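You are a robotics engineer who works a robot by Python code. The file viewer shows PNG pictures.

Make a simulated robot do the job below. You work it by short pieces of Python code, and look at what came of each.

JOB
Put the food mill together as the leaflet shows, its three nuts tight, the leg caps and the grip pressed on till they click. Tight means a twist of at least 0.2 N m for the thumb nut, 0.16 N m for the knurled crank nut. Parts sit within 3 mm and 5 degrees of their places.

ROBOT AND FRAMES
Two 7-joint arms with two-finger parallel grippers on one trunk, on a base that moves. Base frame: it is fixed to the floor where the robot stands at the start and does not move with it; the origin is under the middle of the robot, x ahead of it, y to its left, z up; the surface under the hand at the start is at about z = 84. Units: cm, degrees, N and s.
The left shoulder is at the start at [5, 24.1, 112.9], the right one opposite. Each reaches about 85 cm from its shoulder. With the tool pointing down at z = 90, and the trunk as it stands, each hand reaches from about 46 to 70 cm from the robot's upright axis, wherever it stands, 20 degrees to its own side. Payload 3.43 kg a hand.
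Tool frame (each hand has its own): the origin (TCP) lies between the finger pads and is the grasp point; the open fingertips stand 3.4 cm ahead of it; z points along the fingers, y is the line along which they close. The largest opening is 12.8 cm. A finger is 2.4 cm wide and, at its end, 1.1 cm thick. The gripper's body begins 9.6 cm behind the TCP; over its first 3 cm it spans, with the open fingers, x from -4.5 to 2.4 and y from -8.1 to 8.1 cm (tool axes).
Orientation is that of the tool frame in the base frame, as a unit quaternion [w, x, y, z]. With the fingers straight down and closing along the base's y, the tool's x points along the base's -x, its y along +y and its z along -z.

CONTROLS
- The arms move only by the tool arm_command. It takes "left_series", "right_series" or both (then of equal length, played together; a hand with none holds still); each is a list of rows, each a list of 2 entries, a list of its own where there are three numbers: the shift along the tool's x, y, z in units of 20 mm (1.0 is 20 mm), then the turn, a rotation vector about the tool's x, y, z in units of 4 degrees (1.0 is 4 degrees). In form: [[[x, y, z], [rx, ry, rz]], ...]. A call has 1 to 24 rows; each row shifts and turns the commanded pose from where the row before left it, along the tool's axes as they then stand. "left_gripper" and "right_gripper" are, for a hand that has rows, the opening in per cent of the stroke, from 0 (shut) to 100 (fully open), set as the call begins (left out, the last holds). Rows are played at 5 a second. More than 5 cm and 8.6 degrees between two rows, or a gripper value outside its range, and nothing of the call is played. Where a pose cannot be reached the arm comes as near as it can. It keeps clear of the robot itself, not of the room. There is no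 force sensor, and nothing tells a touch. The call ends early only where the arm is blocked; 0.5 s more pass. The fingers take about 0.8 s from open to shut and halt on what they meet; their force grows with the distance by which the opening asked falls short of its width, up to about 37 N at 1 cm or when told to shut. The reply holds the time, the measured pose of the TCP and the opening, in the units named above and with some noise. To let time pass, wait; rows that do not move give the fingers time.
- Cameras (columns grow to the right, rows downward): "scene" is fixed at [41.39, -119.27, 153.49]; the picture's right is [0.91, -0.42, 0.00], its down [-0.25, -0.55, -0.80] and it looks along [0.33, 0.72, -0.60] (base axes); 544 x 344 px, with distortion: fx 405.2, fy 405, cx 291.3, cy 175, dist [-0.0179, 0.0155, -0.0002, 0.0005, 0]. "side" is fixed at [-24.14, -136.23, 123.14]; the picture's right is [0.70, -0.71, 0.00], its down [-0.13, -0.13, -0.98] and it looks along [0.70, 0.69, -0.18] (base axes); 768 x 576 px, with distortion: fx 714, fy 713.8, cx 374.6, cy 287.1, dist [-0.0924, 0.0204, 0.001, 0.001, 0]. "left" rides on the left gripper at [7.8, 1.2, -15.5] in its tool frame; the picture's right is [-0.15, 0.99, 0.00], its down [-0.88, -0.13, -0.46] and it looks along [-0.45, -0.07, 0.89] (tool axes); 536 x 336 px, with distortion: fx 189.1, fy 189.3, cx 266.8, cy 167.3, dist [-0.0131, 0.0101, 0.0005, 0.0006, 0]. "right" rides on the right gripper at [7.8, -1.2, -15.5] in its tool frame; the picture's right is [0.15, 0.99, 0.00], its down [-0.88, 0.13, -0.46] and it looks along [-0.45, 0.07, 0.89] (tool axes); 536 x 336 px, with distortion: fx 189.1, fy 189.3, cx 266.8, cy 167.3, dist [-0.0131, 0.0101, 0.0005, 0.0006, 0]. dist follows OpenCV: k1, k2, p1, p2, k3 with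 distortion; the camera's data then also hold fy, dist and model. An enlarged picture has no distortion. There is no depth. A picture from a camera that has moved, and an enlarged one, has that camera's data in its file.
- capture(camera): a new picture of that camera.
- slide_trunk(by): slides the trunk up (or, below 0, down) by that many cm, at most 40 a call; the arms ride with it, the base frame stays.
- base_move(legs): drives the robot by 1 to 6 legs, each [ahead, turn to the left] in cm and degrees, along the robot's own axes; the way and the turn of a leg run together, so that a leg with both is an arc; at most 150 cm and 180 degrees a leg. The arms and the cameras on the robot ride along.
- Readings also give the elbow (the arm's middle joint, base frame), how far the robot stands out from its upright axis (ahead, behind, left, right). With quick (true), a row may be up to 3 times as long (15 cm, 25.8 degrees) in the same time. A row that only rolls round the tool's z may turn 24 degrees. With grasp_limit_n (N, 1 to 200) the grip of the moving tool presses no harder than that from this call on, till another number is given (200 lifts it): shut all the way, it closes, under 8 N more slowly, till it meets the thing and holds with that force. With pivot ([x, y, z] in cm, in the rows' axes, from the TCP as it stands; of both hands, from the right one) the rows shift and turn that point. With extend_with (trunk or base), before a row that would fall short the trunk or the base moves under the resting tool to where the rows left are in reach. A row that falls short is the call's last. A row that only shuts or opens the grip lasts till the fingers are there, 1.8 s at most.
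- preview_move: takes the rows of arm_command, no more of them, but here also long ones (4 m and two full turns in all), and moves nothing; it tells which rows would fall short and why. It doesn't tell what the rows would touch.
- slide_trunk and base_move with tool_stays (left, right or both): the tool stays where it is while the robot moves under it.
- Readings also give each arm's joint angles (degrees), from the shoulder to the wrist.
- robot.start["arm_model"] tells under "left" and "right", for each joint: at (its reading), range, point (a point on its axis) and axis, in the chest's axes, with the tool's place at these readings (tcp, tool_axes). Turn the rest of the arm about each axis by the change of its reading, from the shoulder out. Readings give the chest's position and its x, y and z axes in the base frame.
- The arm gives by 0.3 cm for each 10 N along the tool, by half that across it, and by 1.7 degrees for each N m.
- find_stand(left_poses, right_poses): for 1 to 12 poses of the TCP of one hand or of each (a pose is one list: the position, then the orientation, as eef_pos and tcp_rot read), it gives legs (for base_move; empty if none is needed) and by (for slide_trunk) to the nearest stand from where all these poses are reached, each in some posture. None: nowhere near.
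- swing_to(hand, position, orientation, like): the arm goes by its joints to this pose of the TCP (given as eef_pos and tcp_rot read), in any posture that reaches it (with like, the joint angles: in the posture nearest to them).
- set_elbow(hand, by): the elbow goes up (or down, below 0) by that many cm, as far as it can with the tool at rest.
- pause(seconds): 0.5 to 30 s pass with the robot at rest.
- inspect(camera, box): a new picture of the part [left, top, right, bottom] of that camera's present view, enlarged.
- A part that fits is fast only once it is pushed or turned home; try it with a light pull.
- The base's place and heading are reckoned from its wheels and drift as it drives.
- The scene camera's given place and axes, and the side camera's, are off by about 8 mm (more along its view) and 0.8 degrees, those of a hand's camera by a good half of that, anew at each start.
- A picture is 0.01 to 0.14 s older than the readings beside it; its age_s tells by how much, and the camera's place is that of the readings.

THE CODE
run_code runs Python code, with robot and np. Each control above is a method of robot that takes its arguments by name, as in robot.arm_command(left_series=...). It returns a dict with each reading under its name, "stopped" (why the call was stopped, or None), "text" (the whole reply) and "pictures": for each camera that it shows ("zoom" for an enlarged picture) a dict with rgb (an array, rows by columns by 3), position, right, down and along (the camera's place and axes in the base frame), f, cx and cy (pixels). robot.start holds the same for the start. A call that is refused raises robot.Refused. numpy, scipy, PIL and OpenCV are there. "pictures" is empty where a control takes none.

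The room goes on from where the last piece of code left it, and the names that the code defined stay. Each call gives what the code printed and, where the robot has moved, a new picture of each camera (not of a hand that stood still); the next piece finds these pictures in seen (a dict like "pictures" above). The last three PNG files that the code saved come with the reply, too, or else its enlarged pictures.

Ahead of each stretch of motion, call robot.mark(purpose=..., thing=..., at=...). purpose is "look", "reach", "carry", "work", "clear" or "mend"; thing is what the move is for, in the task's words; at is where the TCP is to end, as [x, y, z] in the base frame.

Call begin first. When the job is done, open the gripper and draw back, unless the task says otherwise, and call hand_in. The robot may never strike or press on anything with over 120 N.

Request:
begin()

```text
The code runs in /workdir/runs/start0.
time: 0.0
left_eef_pos: [36.58, -7.03, 109.42]
left_tcp_rot: [0.0, -0.001, 1.0, 0.0]
left_gripper_width: 12.83
left_joint angles: [113.6, -0.3, -79.3, 81.9, -67.5, 102.8, -93.0]
left_elbow: [33.34, 22.31, 125.45]
right_eef_pos: [32.47, -43.62, 115.59]
right_tcp_rot: [0.0, 0.001, 1.0, 0.0]
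right_gripper_width: 12.82
right_joint angles: [8.6, 123.2, 13.9, 98.8, 127.4, -104.9, 15.5]
right_elbow: [4.02, -49.61, 130.53]
trunk travel left (down, up): [-30.0, 10.1]
robot x, y, heading: [0.15, -0.01, -0.3]
stands out: [41.2, 28.0, 29.3, 56.7]
chest position: [-0.05, 0.0, 112.92]
chest axes: [[1.0, 0.0, 0.0], [0.0, 1.0, 0.0], [0.0, 0.0, 1.0]]
at 0 s; pictures: scene, right, left, side
```

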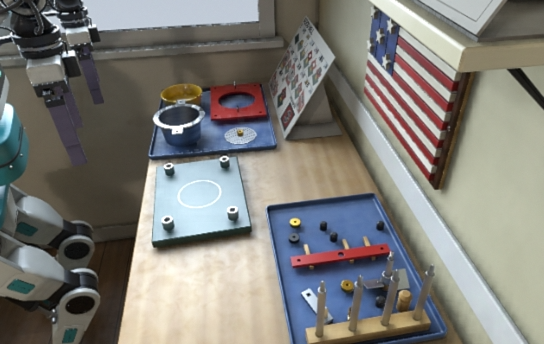

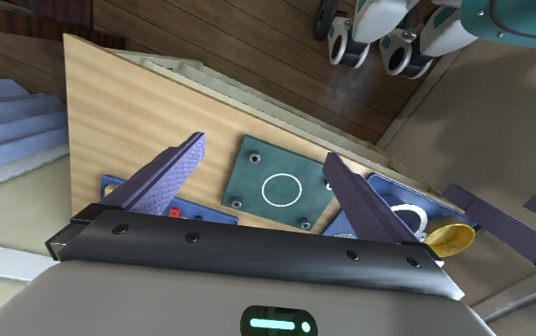

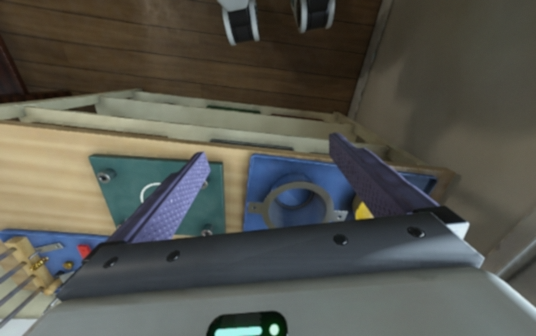

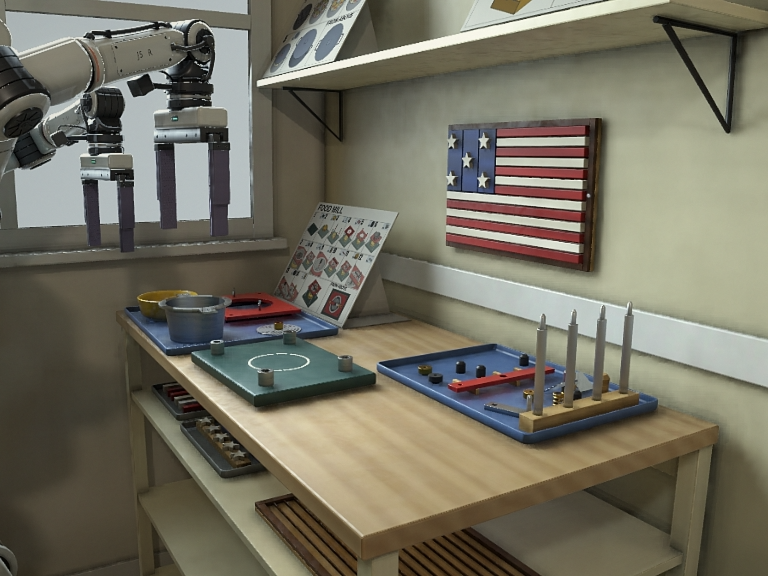

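```python
from PIL import Image
import cv2
print(robot.start.keys())
def sv(p,name):
    Image.fromarray(p['rgb']).save(name)
r=robot.inspect(camera='side',box=[270,195,405,335]); print(r.keys()); z=r['pictures']['zoom']; print(z['rgb'].shape, {k:v for k,v in z.items() if k!='rgb'})
sv(z,'a.png')
r=robot.inspect(camera='scene',box=[255,10,345,145]); z=r['pictures']['zoom'];sv(z,'b.png')
print(robot.start['arm_model'])
print(robot.start['text'])
```

```text
dict_keys(['stopped', 'text', 'time', 'left_eef_pos', 'left_tcp_rot', 'left_gripper_width', 'left_joint angles', 'left_elbow', 'right_eef_pos', 'right_tcp_rot', 'right_gripper_width', 'right_joint angles', 'right_elbow', 'trunk travel left (down, up)', 'robot x, y, heading', 'stands out', 'chest position', 'chest axes', 'pictures', 'arm_model'])
dict_keys(['stopped', 'text', '4.10 times; it has an f, cx and cy of its own', 'pictures'])
(576, 768, 3) {'position': array([ -24.14, -136.23,  123.14]), 'right': array([ 0.7021, -0.712 ,  0.    ]), 'down': array([-0.1284, -0.1266, -0.9836]), 'along': array([ 0.7004,  0.6906, -0.1803]), 'f': 2926.4, 'cx': 536.9, 'cy': 379.1, 'age_s': 0.041}
{'left': {'at': [113.59, -0.33, -79.34, 81.88, -67.54, 102.82, -92.97], 'range': [[-66.0, 170.0], [-23.0, 147.0], [-147.0, 147.0], [2.0, 144.0], [-164.0, 164.0], [-115.0, 115.0], [-172.0, 172.0]], 'point': [[5.0, 17.68, 0.0], [5.0, 24.12, 0.0], [13.52, 24.06, 3.72], [33.25, 21.97, 12.74], [35.58, 12.89, 15.62], [36.61, -6.98, 20.15], [36.61, -6.98, 14.65]], 'axis': [[0.0, -1.0, 0.0], [-0.4002, 0.0, 0.9164], [-0.9164, 0.0058, -0.4002], [0.3923, -0.185, -0.9011], [-0.0509, 0.9737, -0.2221], [0.9986, 0.0522, 0.0], [0.0, 0.0002, 1.0]], 'slides': [False, False, False, False, False, False, False], 'tcp': [36.62, -6.98, -3.45], 'tool_axes': [[-1.0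, -0.0005, 0.0], [-0.0005, 1.0, -0.0002], [0.0, -0.0002, -1.0]]}, 'right': {'at': [8.65, 123.18, 13.87, 98.77, 127.45, -104.91, 15.5], 'range': [[-66.0, 170.0], [-23.0, 147.0], [-147.0, 147.0], [2.0, 144.0], [-164.0, 164.0], [-115.0, 115.0], [-172.0, 172.0]], 'point': [[5.0, -17.67, 0.0], [5.0, -24.11, 0.0], [4.23, -31.9, 5.03], [4.31, -49.8, 17.46], [13.37, -48.94, 21.11], [32.37, -43.69, 26.37], [32.37, -43.69, 20.87]], 'axis': [[0.0, -1.0, 0.0], [-0.9886, 0.0, -0.1504], [-0.0823, -0.8369, 0.5411], [-0.3592, 0.5313, 0.7672], [0.9313, 0.2573, 0.2578], [0.2664, -0.9639, -0.0002], [0.0005, 0.0004, -1.0]], 'slides': [False, False, False, False, False, False, False], 'tcp': [32.38, -43.68, 2.77], 'tool_axes': [[-1.0, 0.0009, -0.0005], [0.0009, 1.0, 0.0004], [0.0005, 0.0004, -1.0]]}}
time: 0.0
left_eef_pos: [36.58, -7.03, 109.42]
left_tcp_rot: [0.0, -0.001, 1.0, 0.0]
left_gripper_width: 12.83
left_joint angles: [113.6, -0.3, -79.3, 81.9, -67.5, 102.8, -93.0]
left_elbow: [33.34, 22.31, 125.45]
right_eef_pos: [32.47, -43.62, 115.59]
right_tcp_rot: [0.0, 0.001, 1.0, 0.0]
right_gripper_width: 12.82
right_joint angles: [8.6, 123.2, 13.9, 98.8, 127.4, -104.9, 15.5]
right_elbow: [4.02, -49.61, 130.53]
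trunk travel left (down, up): [-30.0, 10.1]
robot x, y, heading: [0.15, -0.01, -0.3]
stands out: [41.2, 28.0, 29.3, 56.7]
chest position: [-0.05, 0.0, 112.92]
chest axes: [[1.0, 0.0, 0.0], [0.0, 1.0, 0.0], [0.0, 0.0, 1.0]]
at 0 s; pictures: a.png, b.png
```

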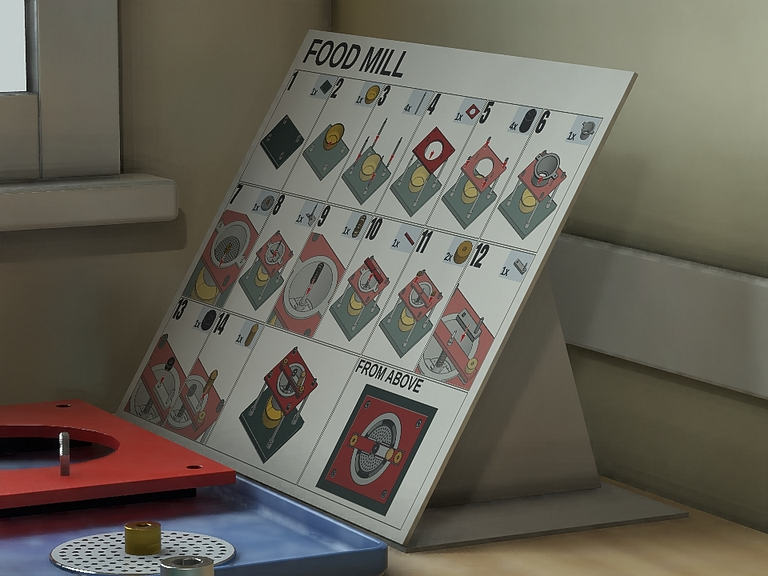

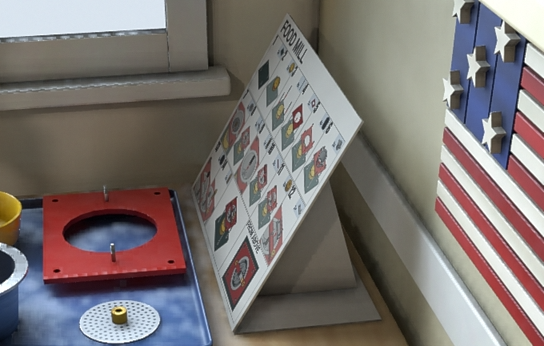

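```python
def zoom(cam,box):
    r=robot.inspect(camera=cam,box=[float(b) for b in box]); return r['pictures']['zoom']
def ray(p,u,v):
    if p.get('dist') is not None:
        K=np.array([[p['f'],0,p['cx']],[0,p.get('fy',p['f']),p['cy']],[0,0,1.]])
        x,y=cv2.undistortPoints(np.array([[[u,v]]],float),K,np.array(p['dist'],float))[0,0]
    else:
        x=(u-p['cx'])/p['f'];y=(v-p['cy'])/p['f']
    d=np.array(p['along'])+x*np.array(p['right'])+y*np.array(p['down'])
    return np.array(p['position'],float),d/np.linalg.norm(d)
def proj(p,X):
    X=np.atleast_2d(np.array(X,float))-np.array(p['position'])
    c=np.stack([X@np.array(p['right']),X@np.array(p['down']),X@np.array(p['along'])],1)
    x=c[:,0]/c[:,2];y=c[:,1]/c[:,2]
    if p.get('dist') is not None:
        k1,k2,p1,p2,k3=p['dist']; r2=x*x+y*y; s=1+k1*r2+k2*r2**2+k3*r2**3
        x,y=x*s+2*p1*x*y+p2*(r2+2*x*x),y*s+p1*(r2+2*y*y)+2*p2*x*y
    return np.stack([p['f']*x+p['cx'],p.get('fy',p['f'])*y+p['cy']],1)
print({k:v for k,v in robot.start['pictures']['side'].items() if k!='rgb'})
z0=zoom('side',[270,195,405,335])
zs=[zoom('side',b) for b in ([280,190,408,286],[265,240,393,336])]
# corners in z0
c0=np.array([[309,29],[636,71],[404,551],[114,415]],float)
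def z2z(a,b,pts):
    return (pts-[a['cx'],a['cy']])/a['f']*b['f']+[b['cx'],b['cy']]
W,H=1800,1350
for i,z in enumerate(zs):
    M=cv2.getPerspectiveTransform(np.float32(z2z(z0,z,c0)),np.float32([[0,0],[W,0],[W,H],[0,H]]))
    im=cv2.warpPerspective(z['rgb'],M,(W,H),flags=cv2.INTER_CUBIC)
    im=np.clip(im*1.6,0,255).astype(np.uint8)
    print(z['f'])
    Image.fromarray(im[:950] if i==0 else im[450:]).save(f'l{i}.png')
```

```text
{'position': array([ -24.14, -136.23,  123.14]), 'right': array([ 0.7021, -0.712 ,  0.    ]), 'down': array([-0.1284, -0.1266, -0.9836]), 'along': array([ 0.7004,  0.6906, -0.1803]), 'f': 714.0, 'cx': 374.6, 'cy': 287.1, 'fy': 713.8, 'dist': array([-0.0924,  0.0204,  0.001 ,  0.001 ,  0.    ]), 'model': 'radial', 'age_s': 0.041}
4267.0
4270.8
at 0 s; pictures: l0.png, l1.png
```

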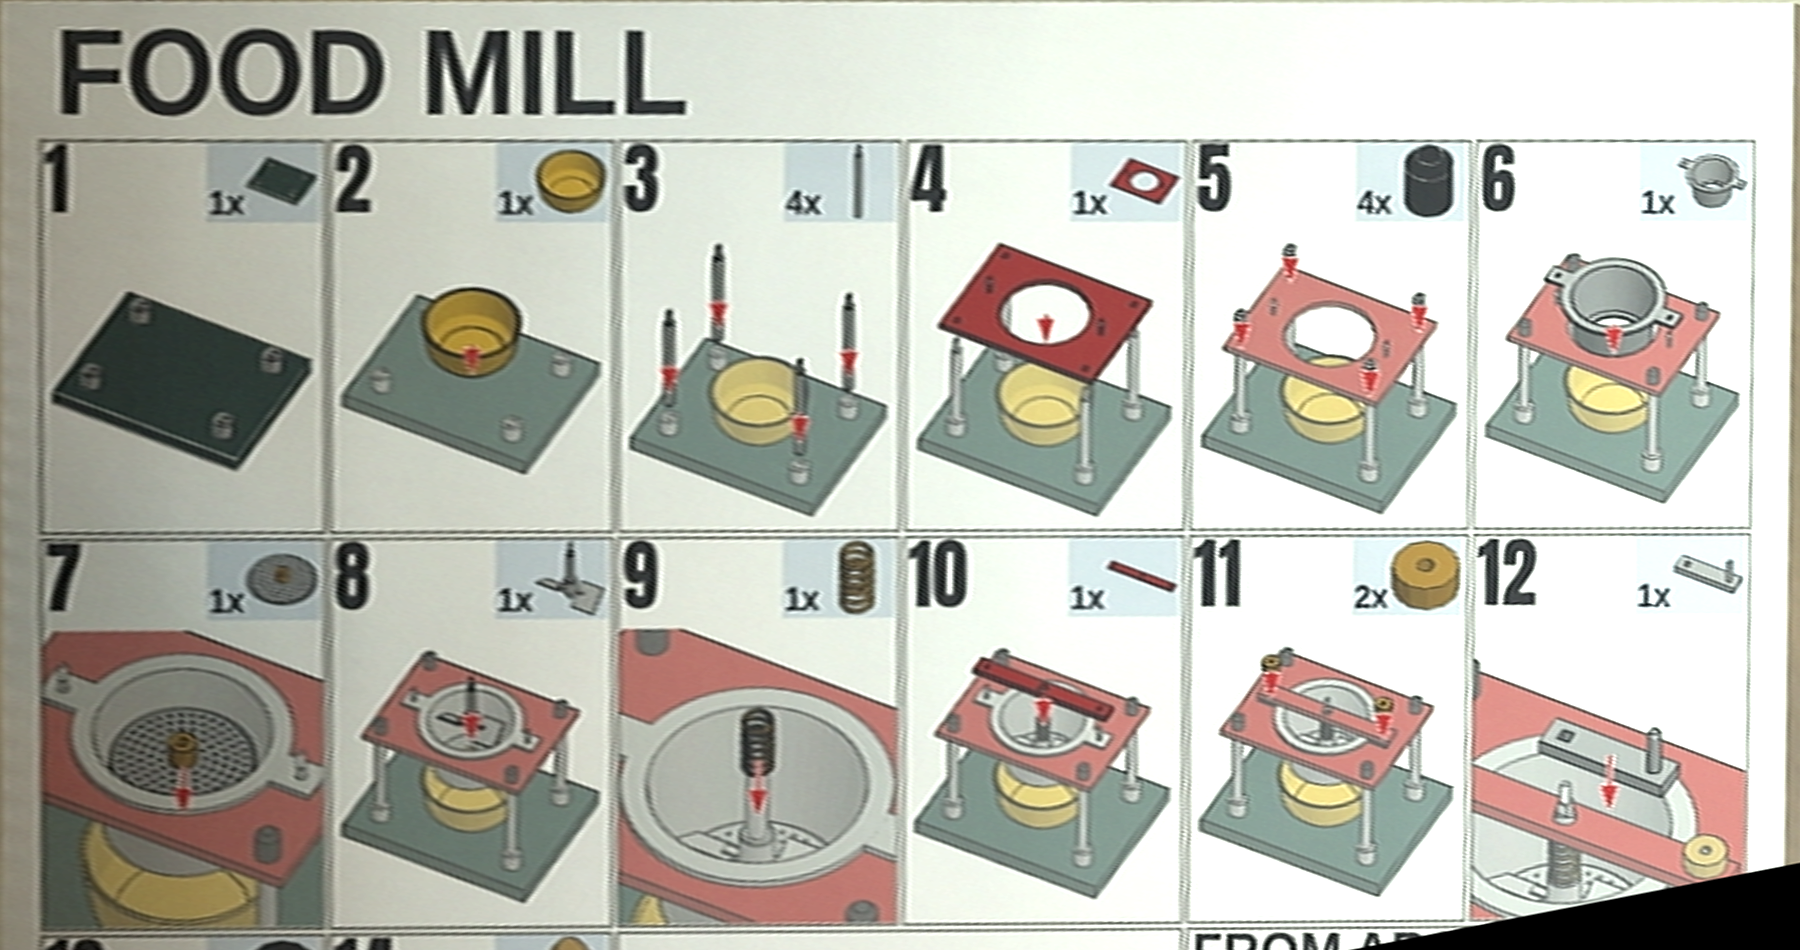

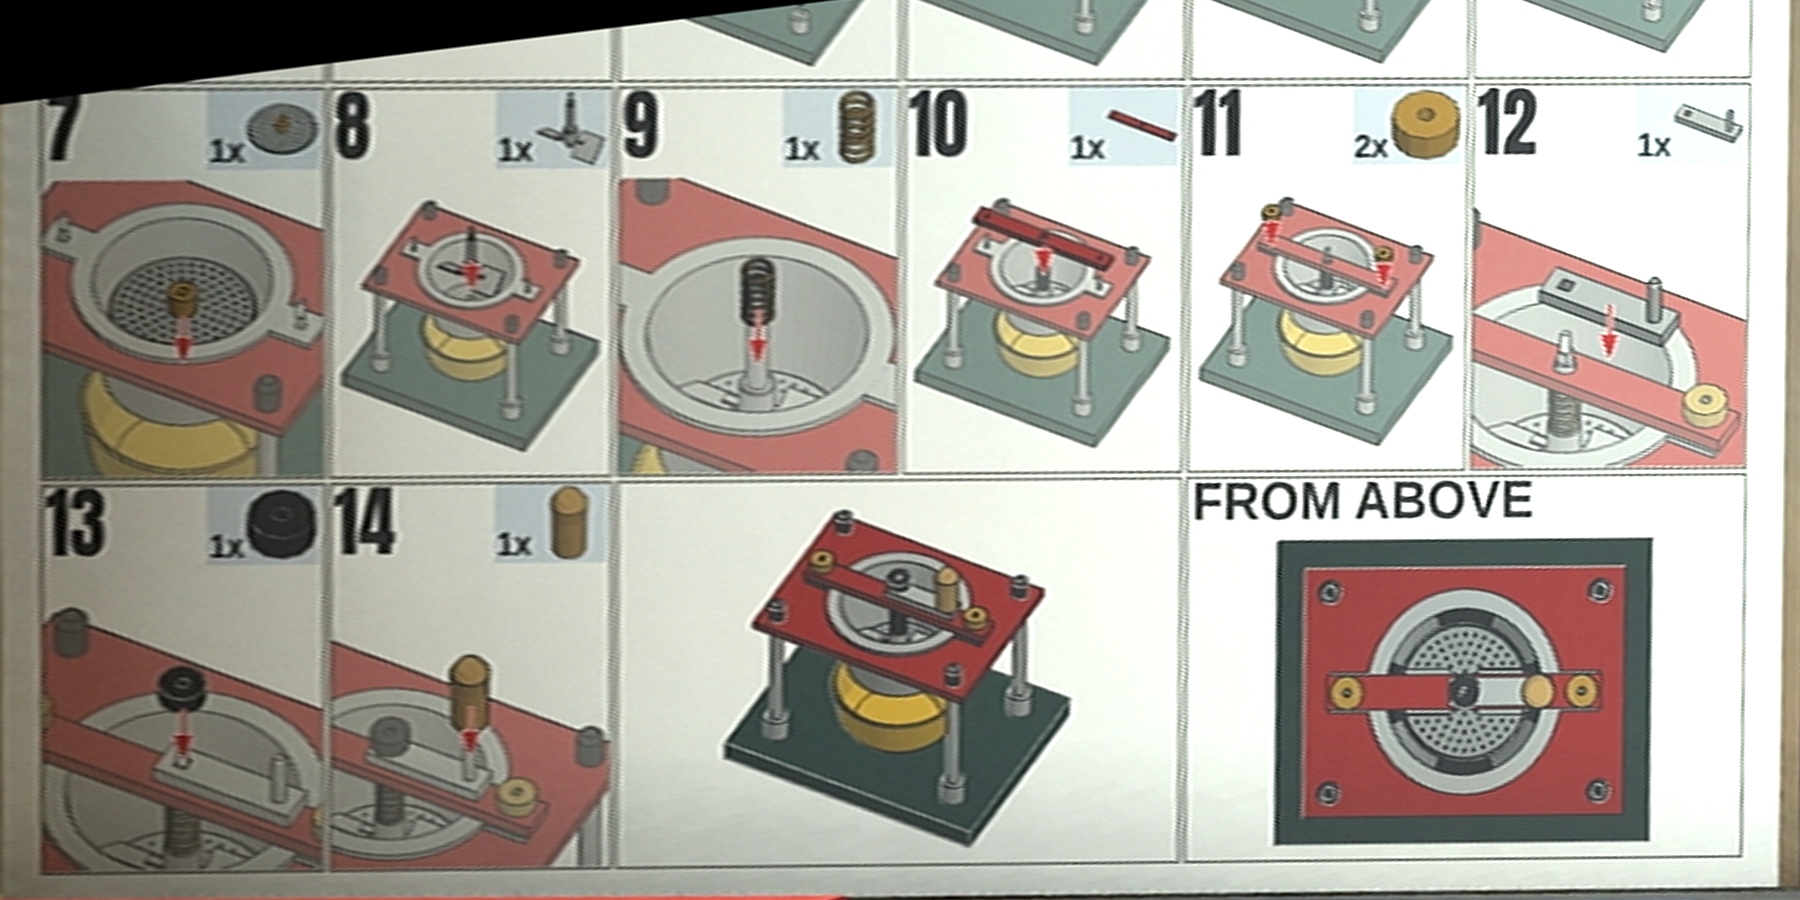

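```python
Z={}
Z['s_tr']=zoom('scene',[260,190,450,344]); sv(Z['s_tr'],'a.png')
Z['d_tr']=zoom('side',[400,290,660,450]); sv(Z['d_tr'],'b.png')
Z['d_tl']=zoom('side',[120,270,390,415]); sv(Z['d_tl'],'c.png')
```

```text
at 0 s; pictures: a.png, b.png, c.png
```

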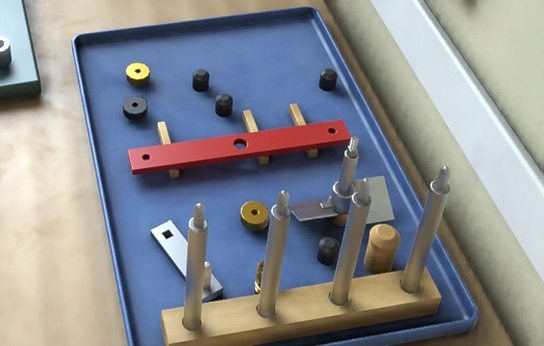

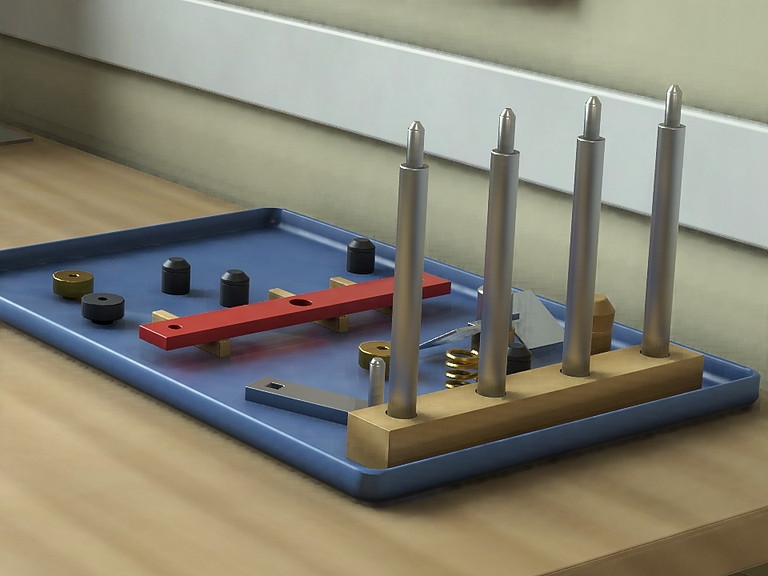

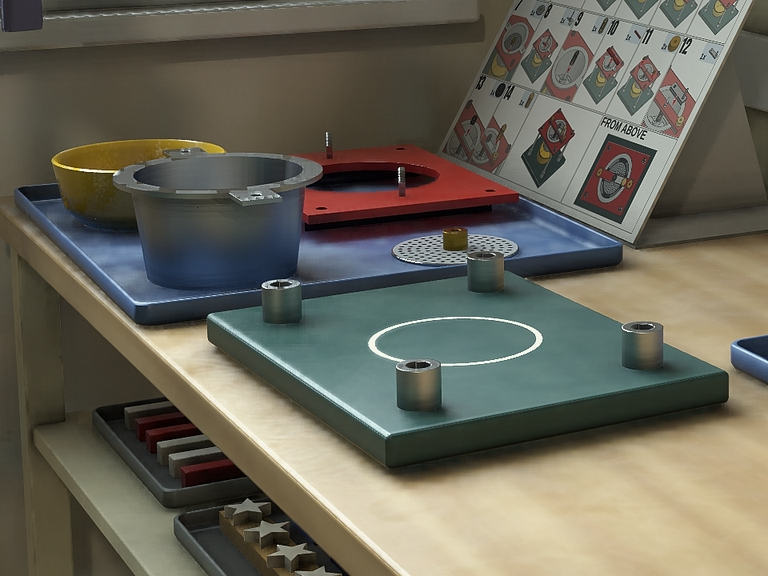

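```python
def zc(cam,u,v,k=6.0):
    W,H={'scene':(544,344),'side':(768,576),'left':(536,336),'right':(536,336)}[cam]
    w,h=W/k,H/k
    u=min(max(u,w/2),W-w/2); v=min(max(v,h/2),H-h/2)
    return zoom(cam,[u-w/2,v-h/2,u+w/2,v+h/2])
def up(p,name,s=2,gam=1.0):
    im=cv2.resize(p['rgb'],None,fx=s,fy=s,interpolation=cv2.INTER_CUBIC)
    if gam!=1: im=(255*(im/255.)**gam).astype(np.uint8)
    Image.fromarray(im).save(name)
Z['s1']=zc('scene',385,283); up(Z['s1'],'a.png',2,.8)
Z['s2']=zc('scene',335,303); up(Z['s2'],'b.png',2,.8)
Z['d1']=zc('side',560,390); up(Z['d1'],'c.png',1.5,.7)
```

```text
at 0 s; pictures: a.png, b.png, c.png
```

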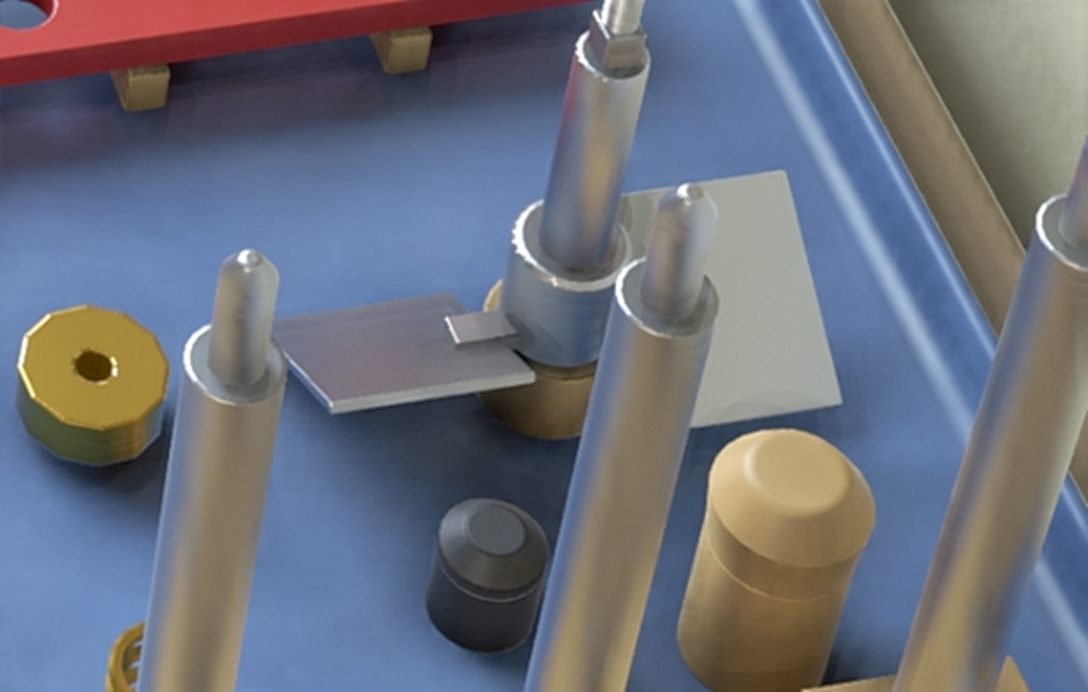

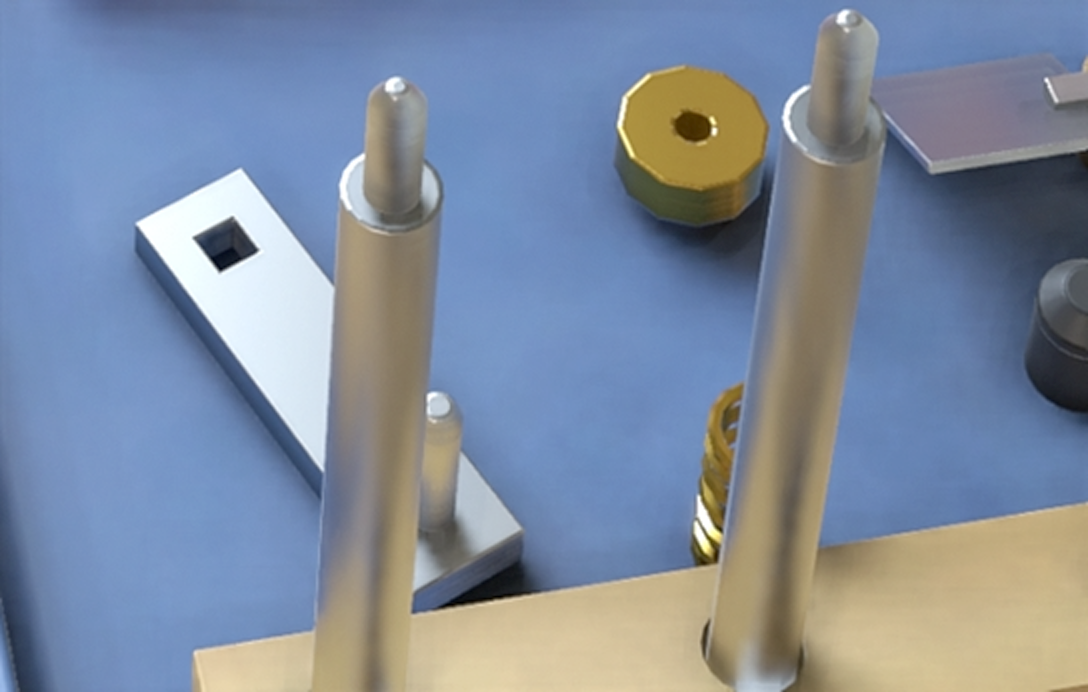

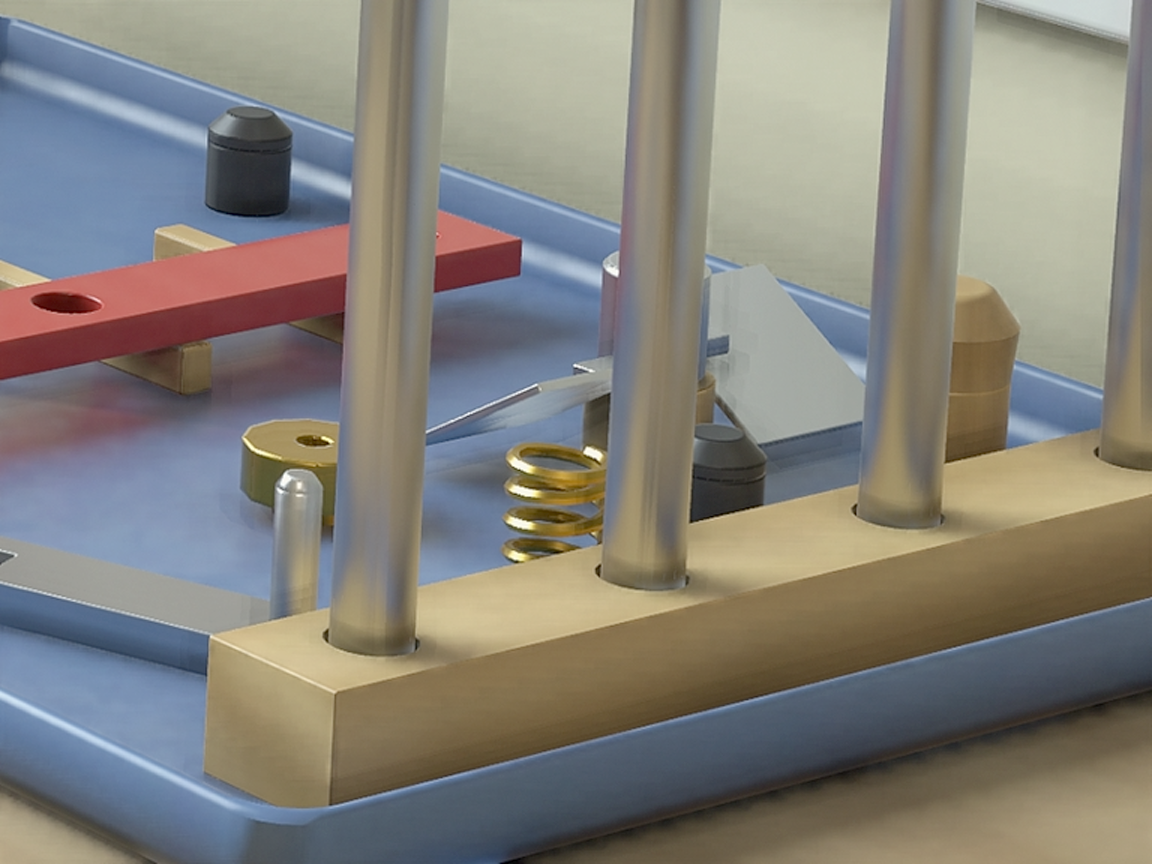

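```python
Z['s3']=zc('scene',185,112); up(Z['s3'],'a.png',2,.8)
Z['s4']=zc('scene',235,112,4.5); up(Z['s4'],'b.png',2,.8)
Z['s5']=zc('scene',200,200,3.5); up(Z['s5'],'c.png',2,.8)
```

```text
at 0 s; pictures: a.png, b.png, c.png
```

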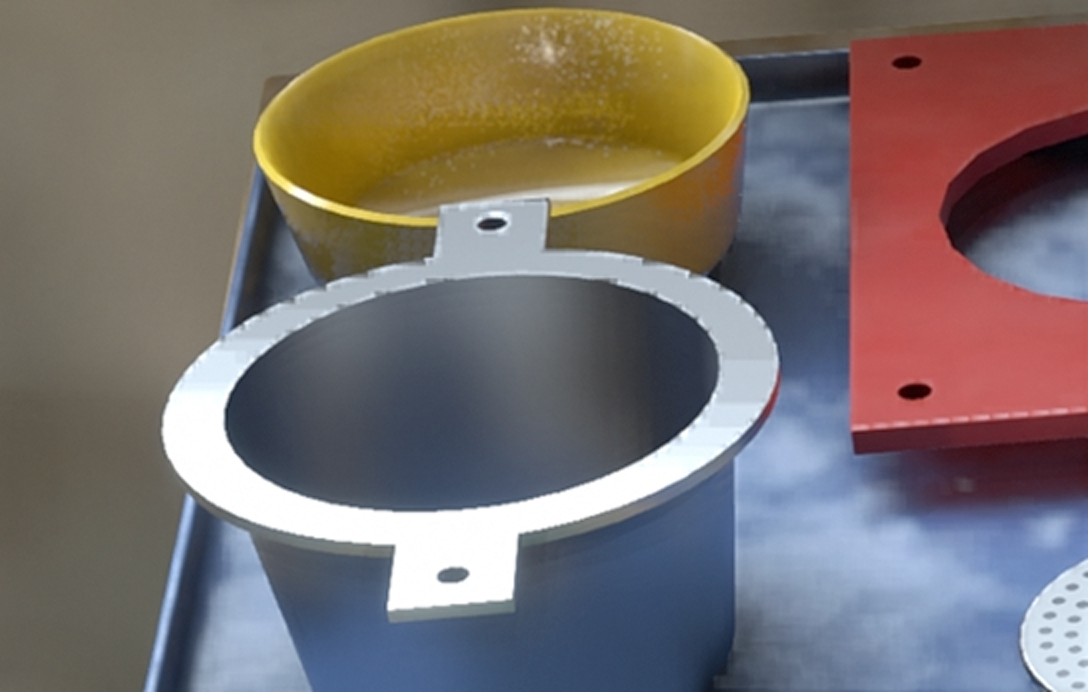

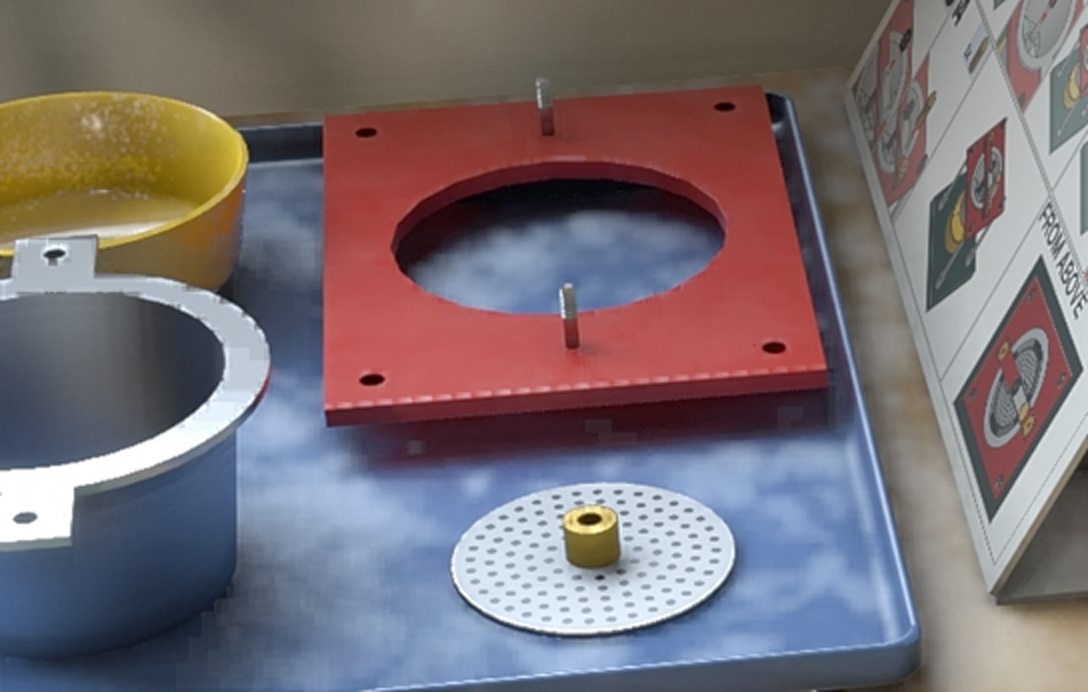

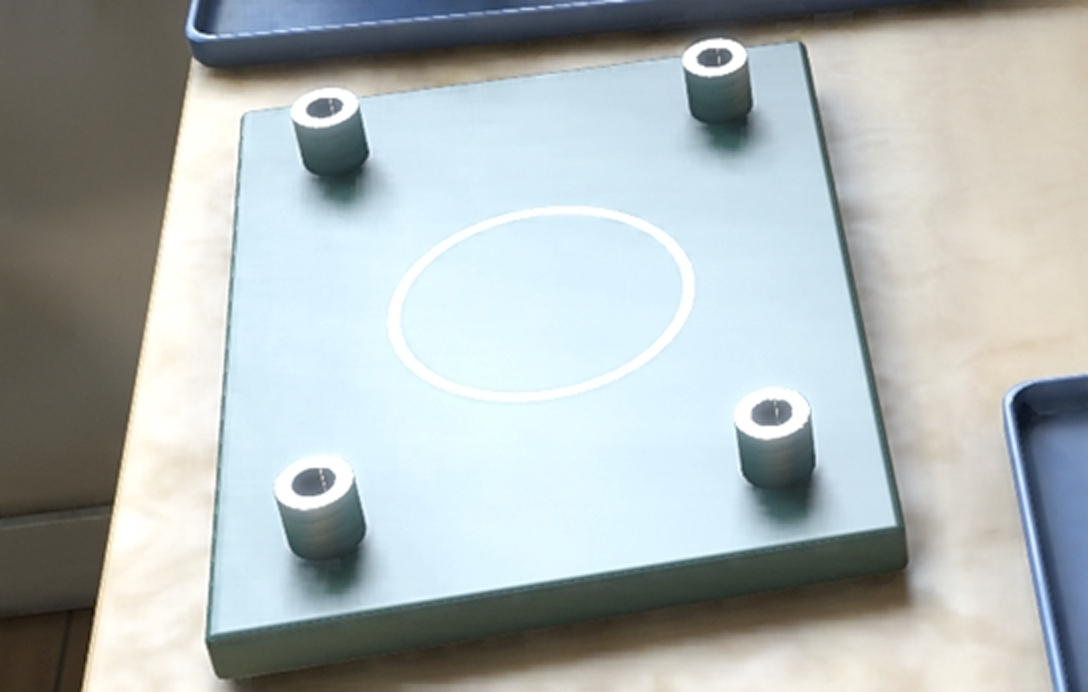

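```python
Z['d2']=zc('side',185,312); up(Z['d2'],'a.png',1.5,.7)
Z['d3']=zc('side',262,312); up(Z['d3'],'b.png',1.5,.7)
Z['d4']=zc('side',283,365,3.8); up(Z['d4'],'c.png',1.5,.8)
```

```text
at 0 s; pictures: a.png, b.png, c.png
```

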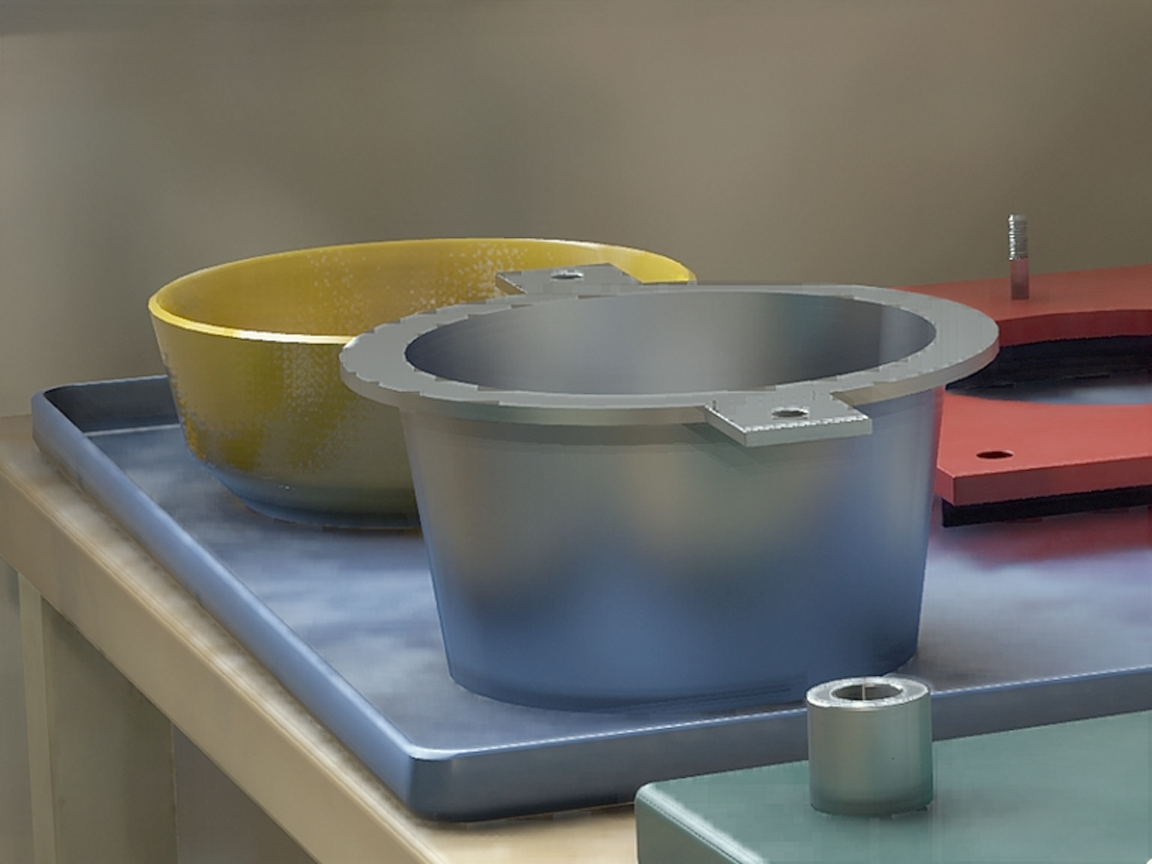

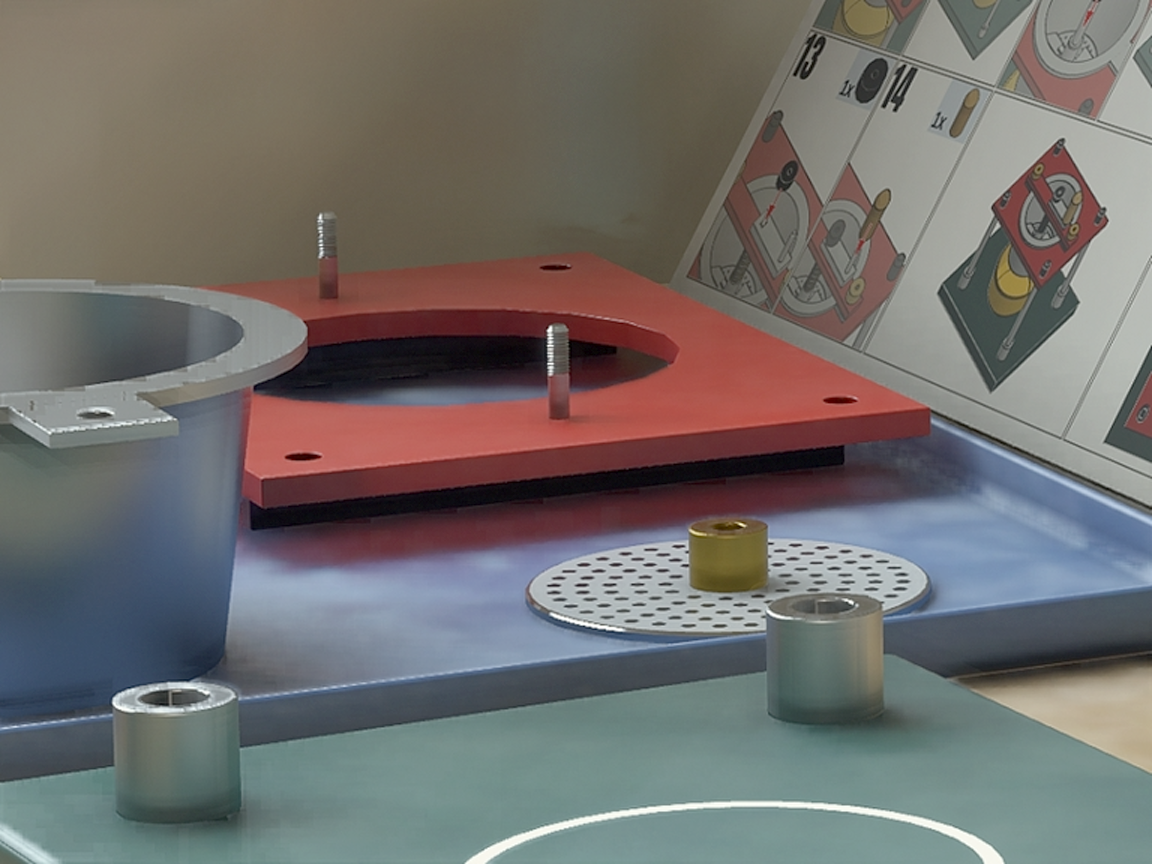

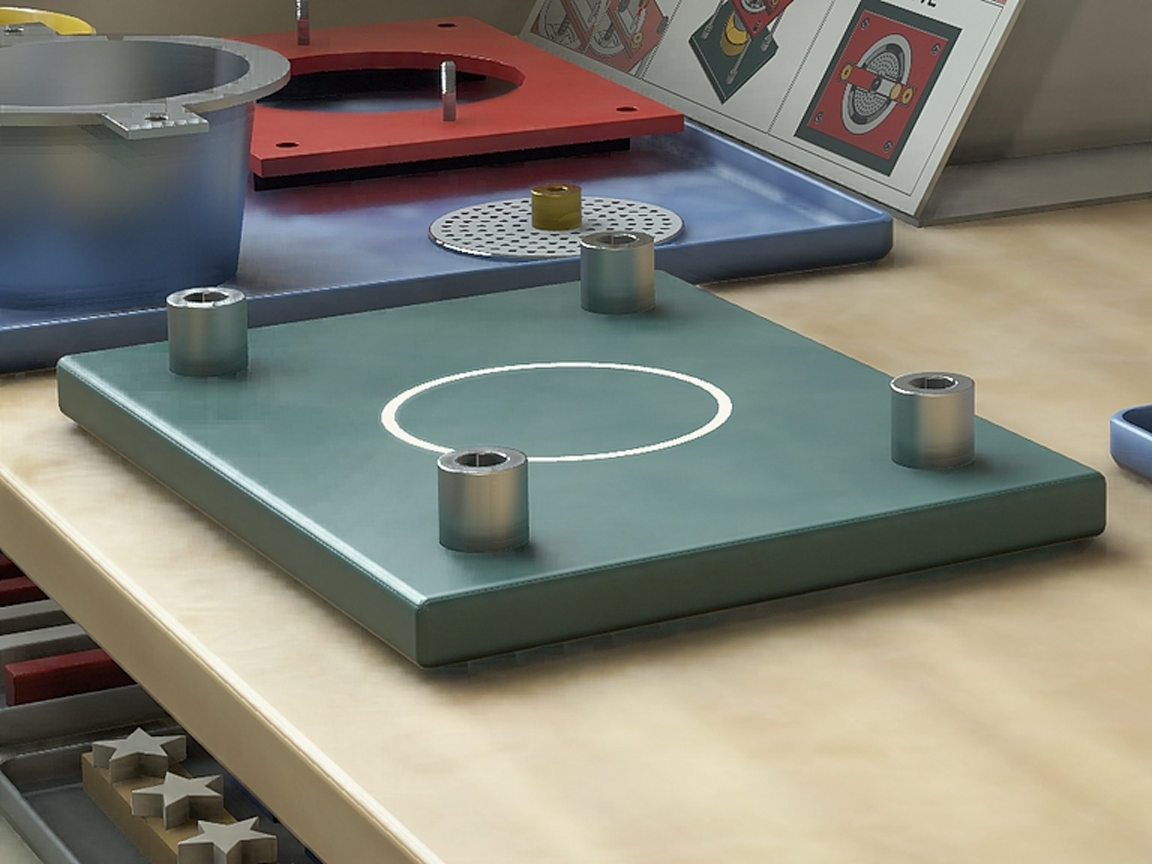

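```python
import pickle,time
for k in Z: Z[k]['cam']='scene' if k[0]=='s' else 'side'
OBS=[]  # (name,key,u,v)
def ob(key,s,**pts):
    for n,(u,v) in pts.items():
        OBS.append((n,key,(u+.5)/s-.5,(v+.5)/s-.5))
def tri_r(rays):
    A=np.zeros((3,3));b=np.zeros(3)
    for o,d in rays:
        M=np.eye(3)-np.outer(d,d);A+=M;b+=M@o
    X=np.linalg.solve(A,b)
    return X,[np.linalg.norm(np.cross(X-o,d)) for o,d in rays]
ob('s5',2,kNL=(325,106),kFL=(715,57),kNR=(314,481),kFR=(772,412),ring=(541,303))
ob('d4',1.5,kNL=(206,297),kFL=(617,239),kNR=(483,459),kFR=(932,382),ring=(557,411))
ob('s4',2,pNL=(366,132),pFL=(724,106),pNR=(372,379),pFR=(774,347),stL=(542,80),stR=(568,286),sv=(590,519))
ob('d3',1.5,pFL=(555,267),pNR=(303,456),pFR=(841,400),stL=(326,213),stR=(557,325),sv=(728,525))
ob('s3',2,hL=(492,223),hR=(452,574),pNR=(914,391),pNL=(906,62))
ob('d2',1.5,hL=(567,275),hR=(791,412),pNR=(994,454),stL=(1017,216),kNL=(868,691))
ob('s2',2,l1=(396,84),l2=(848,17),nutB=(692,125),cpin=(439,404),csq=(226,244))
ob('s1',2,l2=(250,257),l3=(689,191),nutB=(92,366),cap4=(494,528),grip=(793,474))
ob('d1',1.5,nutB=(315,441),cpin=(298,473),cap4=(717,432))
ob('s_tr',1,l4=(445,168),nutA=(137,71),nutC=(135,104),cap1=(201,73),cap2=(224,98),cap3=(329,72),barN=(146,157),barC=(240,144),barF=(333,131),rot=(354,140))
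ob('d_tr',1,l1=(416,122),l2=(508,109),l3=(594,97),l4=(674,86),nutA=(73,275),nutC=(103,298),cap1=(175,260),cap2=(234,272),cap3=(361,241),barN=(175,327),barC=(301,302),csq=(274,386))
def tri(n):
    return tri_r([ray(Z[k],u,v) for (m,k,u,v) in OBS if m==n])
np.set_printoptions(precision=2,suppress=True,linewidth=150)
for n in dict.fromkeys(o[0] for o in OBS):
    if len({Z[o[1]]['cam'] for o in OBS if o[0]==n})>1: print(n,*tri(n))
Z['r0']=zc('right',280,185,3.5); Z['r0']['cam']='right'; up(Z['r0'],'a.png',2)
Z['l0']=zc('left',160,195,3); Z['l0']['cam']='left'; up(Z['l0'],'b.png',2)
Z['l1']=zc('left',300,195,3); Z['l1']['cam']='left'; up(Z['l1'],'c.png',2)
print({k:v for k,v in Z['r0'].items() if k!='rgb'})
```

```text
kNL [ 48.09 -23.1   88.56] [np.float64(0.24283822245182865), np.float64(0.11413241989940498), np.float64(0.1298583631884211)]
kFL [ 63.11 -26.25  88.44] [np.float64(0.12344910086820919), np.float64(0.12344910086822036)]
kNR [ 43.61 -44.47  88.45] [np.float64(0.1762886495123329), np.float64(0.17628864951231324)]
kFR [ 58.6  -47.51  88.36] [np.float64(0.1313063356360811), np.float64(0.1313063356360911)]
ring [ 53.24 -35.47  86.01] [np.float64(0.1882862646757127), np.float64(0.18828626467570536)]
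pFL [89.4  19.75 86.41] [np.float64(0.06114419886176495), np.float64(0.06114419886177294)]
pNR [68.74  2.66 86.43] [np.float64(0.144162763181384), np.float64(0.13716109759482617), np.float64(0.15698512648986856), np.float64(0.16390364498144494)]
pFR [83.59 -1.27 86.32] [np.float64(0.062158345623826675), np.float64(0.062158345623814525)]
stL [81.45 20.09 89.04] [np.float64(0.16193053079144162), np.float64(0.08909316416539206), np.float64(0.0765249583661344)]
stR [76.56  2.03 88.93] [np.float64(0.1152365262289675), np.float64(0.11523652622897783)]
sv [73.21 -9.66 85.86] [np.float64(0.12442421087784093), np.float64(0.12442421087784267)]
hL [58.46  6.37 92.19] [np.float64(0.18606448857600308), np.float64(0.18606448857600794)]
hR [ 53.5  -11.91  92.13] [np.float64(0.1704274990173913), np.float64(0.1704274990173767)]
l1 [ 63.03 -83.94 101.13] [np.float64(0.022092339950635392), np.float64(0.022092339950644975)]
l2 [ 69.12 -85.49 101.09] [np.float64(0.0063799752082451845), np.float64(0.009886523957688579), np.float64(0.004337303540060472)]
nutB [ 73.89 -75.97  85.04] [np.float64(0.03718963170474083), np.float64(0.04077786335567749), np.float64(0.07407418577662897)]
cpin [ 66.41 -80.29  87.28] [np.float64(0.1004047593742832), np.float64(0.10040475937426659)]
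csq [ 65.7  -74.37  84.46] [np.float64(0.09752637232449975), np.float64(0.09752637232449549)]
l3 [ 75.23 -87.01 101.02] [np.float64(0.010876613572283105), np.float64(0.010876613572284585)]
cap4 [ 77.93 -81.94  85.67] [np.float64(0.05563265229867289), np.float64(0.05563265229863574)]
l4 [ 81.29 -88.53 100.94] [np.float64(0.002106042063924364), np.float64(0.0021060420639571944)]
nutA [ 71.82 -54.69  85.26] [np.float64(0.07957231937723956), np.float64(0.07957231937723307)]
nutC [ 69.57 -59.03  85.21] [np.float64(0.08391245402716747), np.float64(0.08391245402717387)]
cap1 [ 77.74 -58.22  85.71] [np.float64(0.11880489937022806), np.float64(0.11880489937020715)]
cap2 [ 78.13 -62.55  85.75] [np.float64(0.11460925756456004), np.float64(0.11460925756456884)]
cap3 [ 90.46 -63.76  85.54] [np.float64(0.04569613434653154), np.float64(0.04569613434651283)]
barN [ 67.41 -66.21  85.53] [np.float64(0.08944306233395097), np.float64(0.08944306233393685)]
barC [ 76.6  -68.57  85.5 ] [np.float64(0.07576632641747992), np.float64(0.07576632641746855)]
{'position': array([ 24.55, -44.71, 131.25]), 'right': array([-0.15,  0.99,  0.  ]), 'down': array([0.88, 0.13, 0.46]), 'along': array([ 0.45,  0.07, -0.89]), 'f': 652.8, 'cx': 222.4, 'cy': 104.8, 'age_s': 0.024, 'cam': 'right'}
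at 0 s; pictures: a.png, b.png, c.png
```

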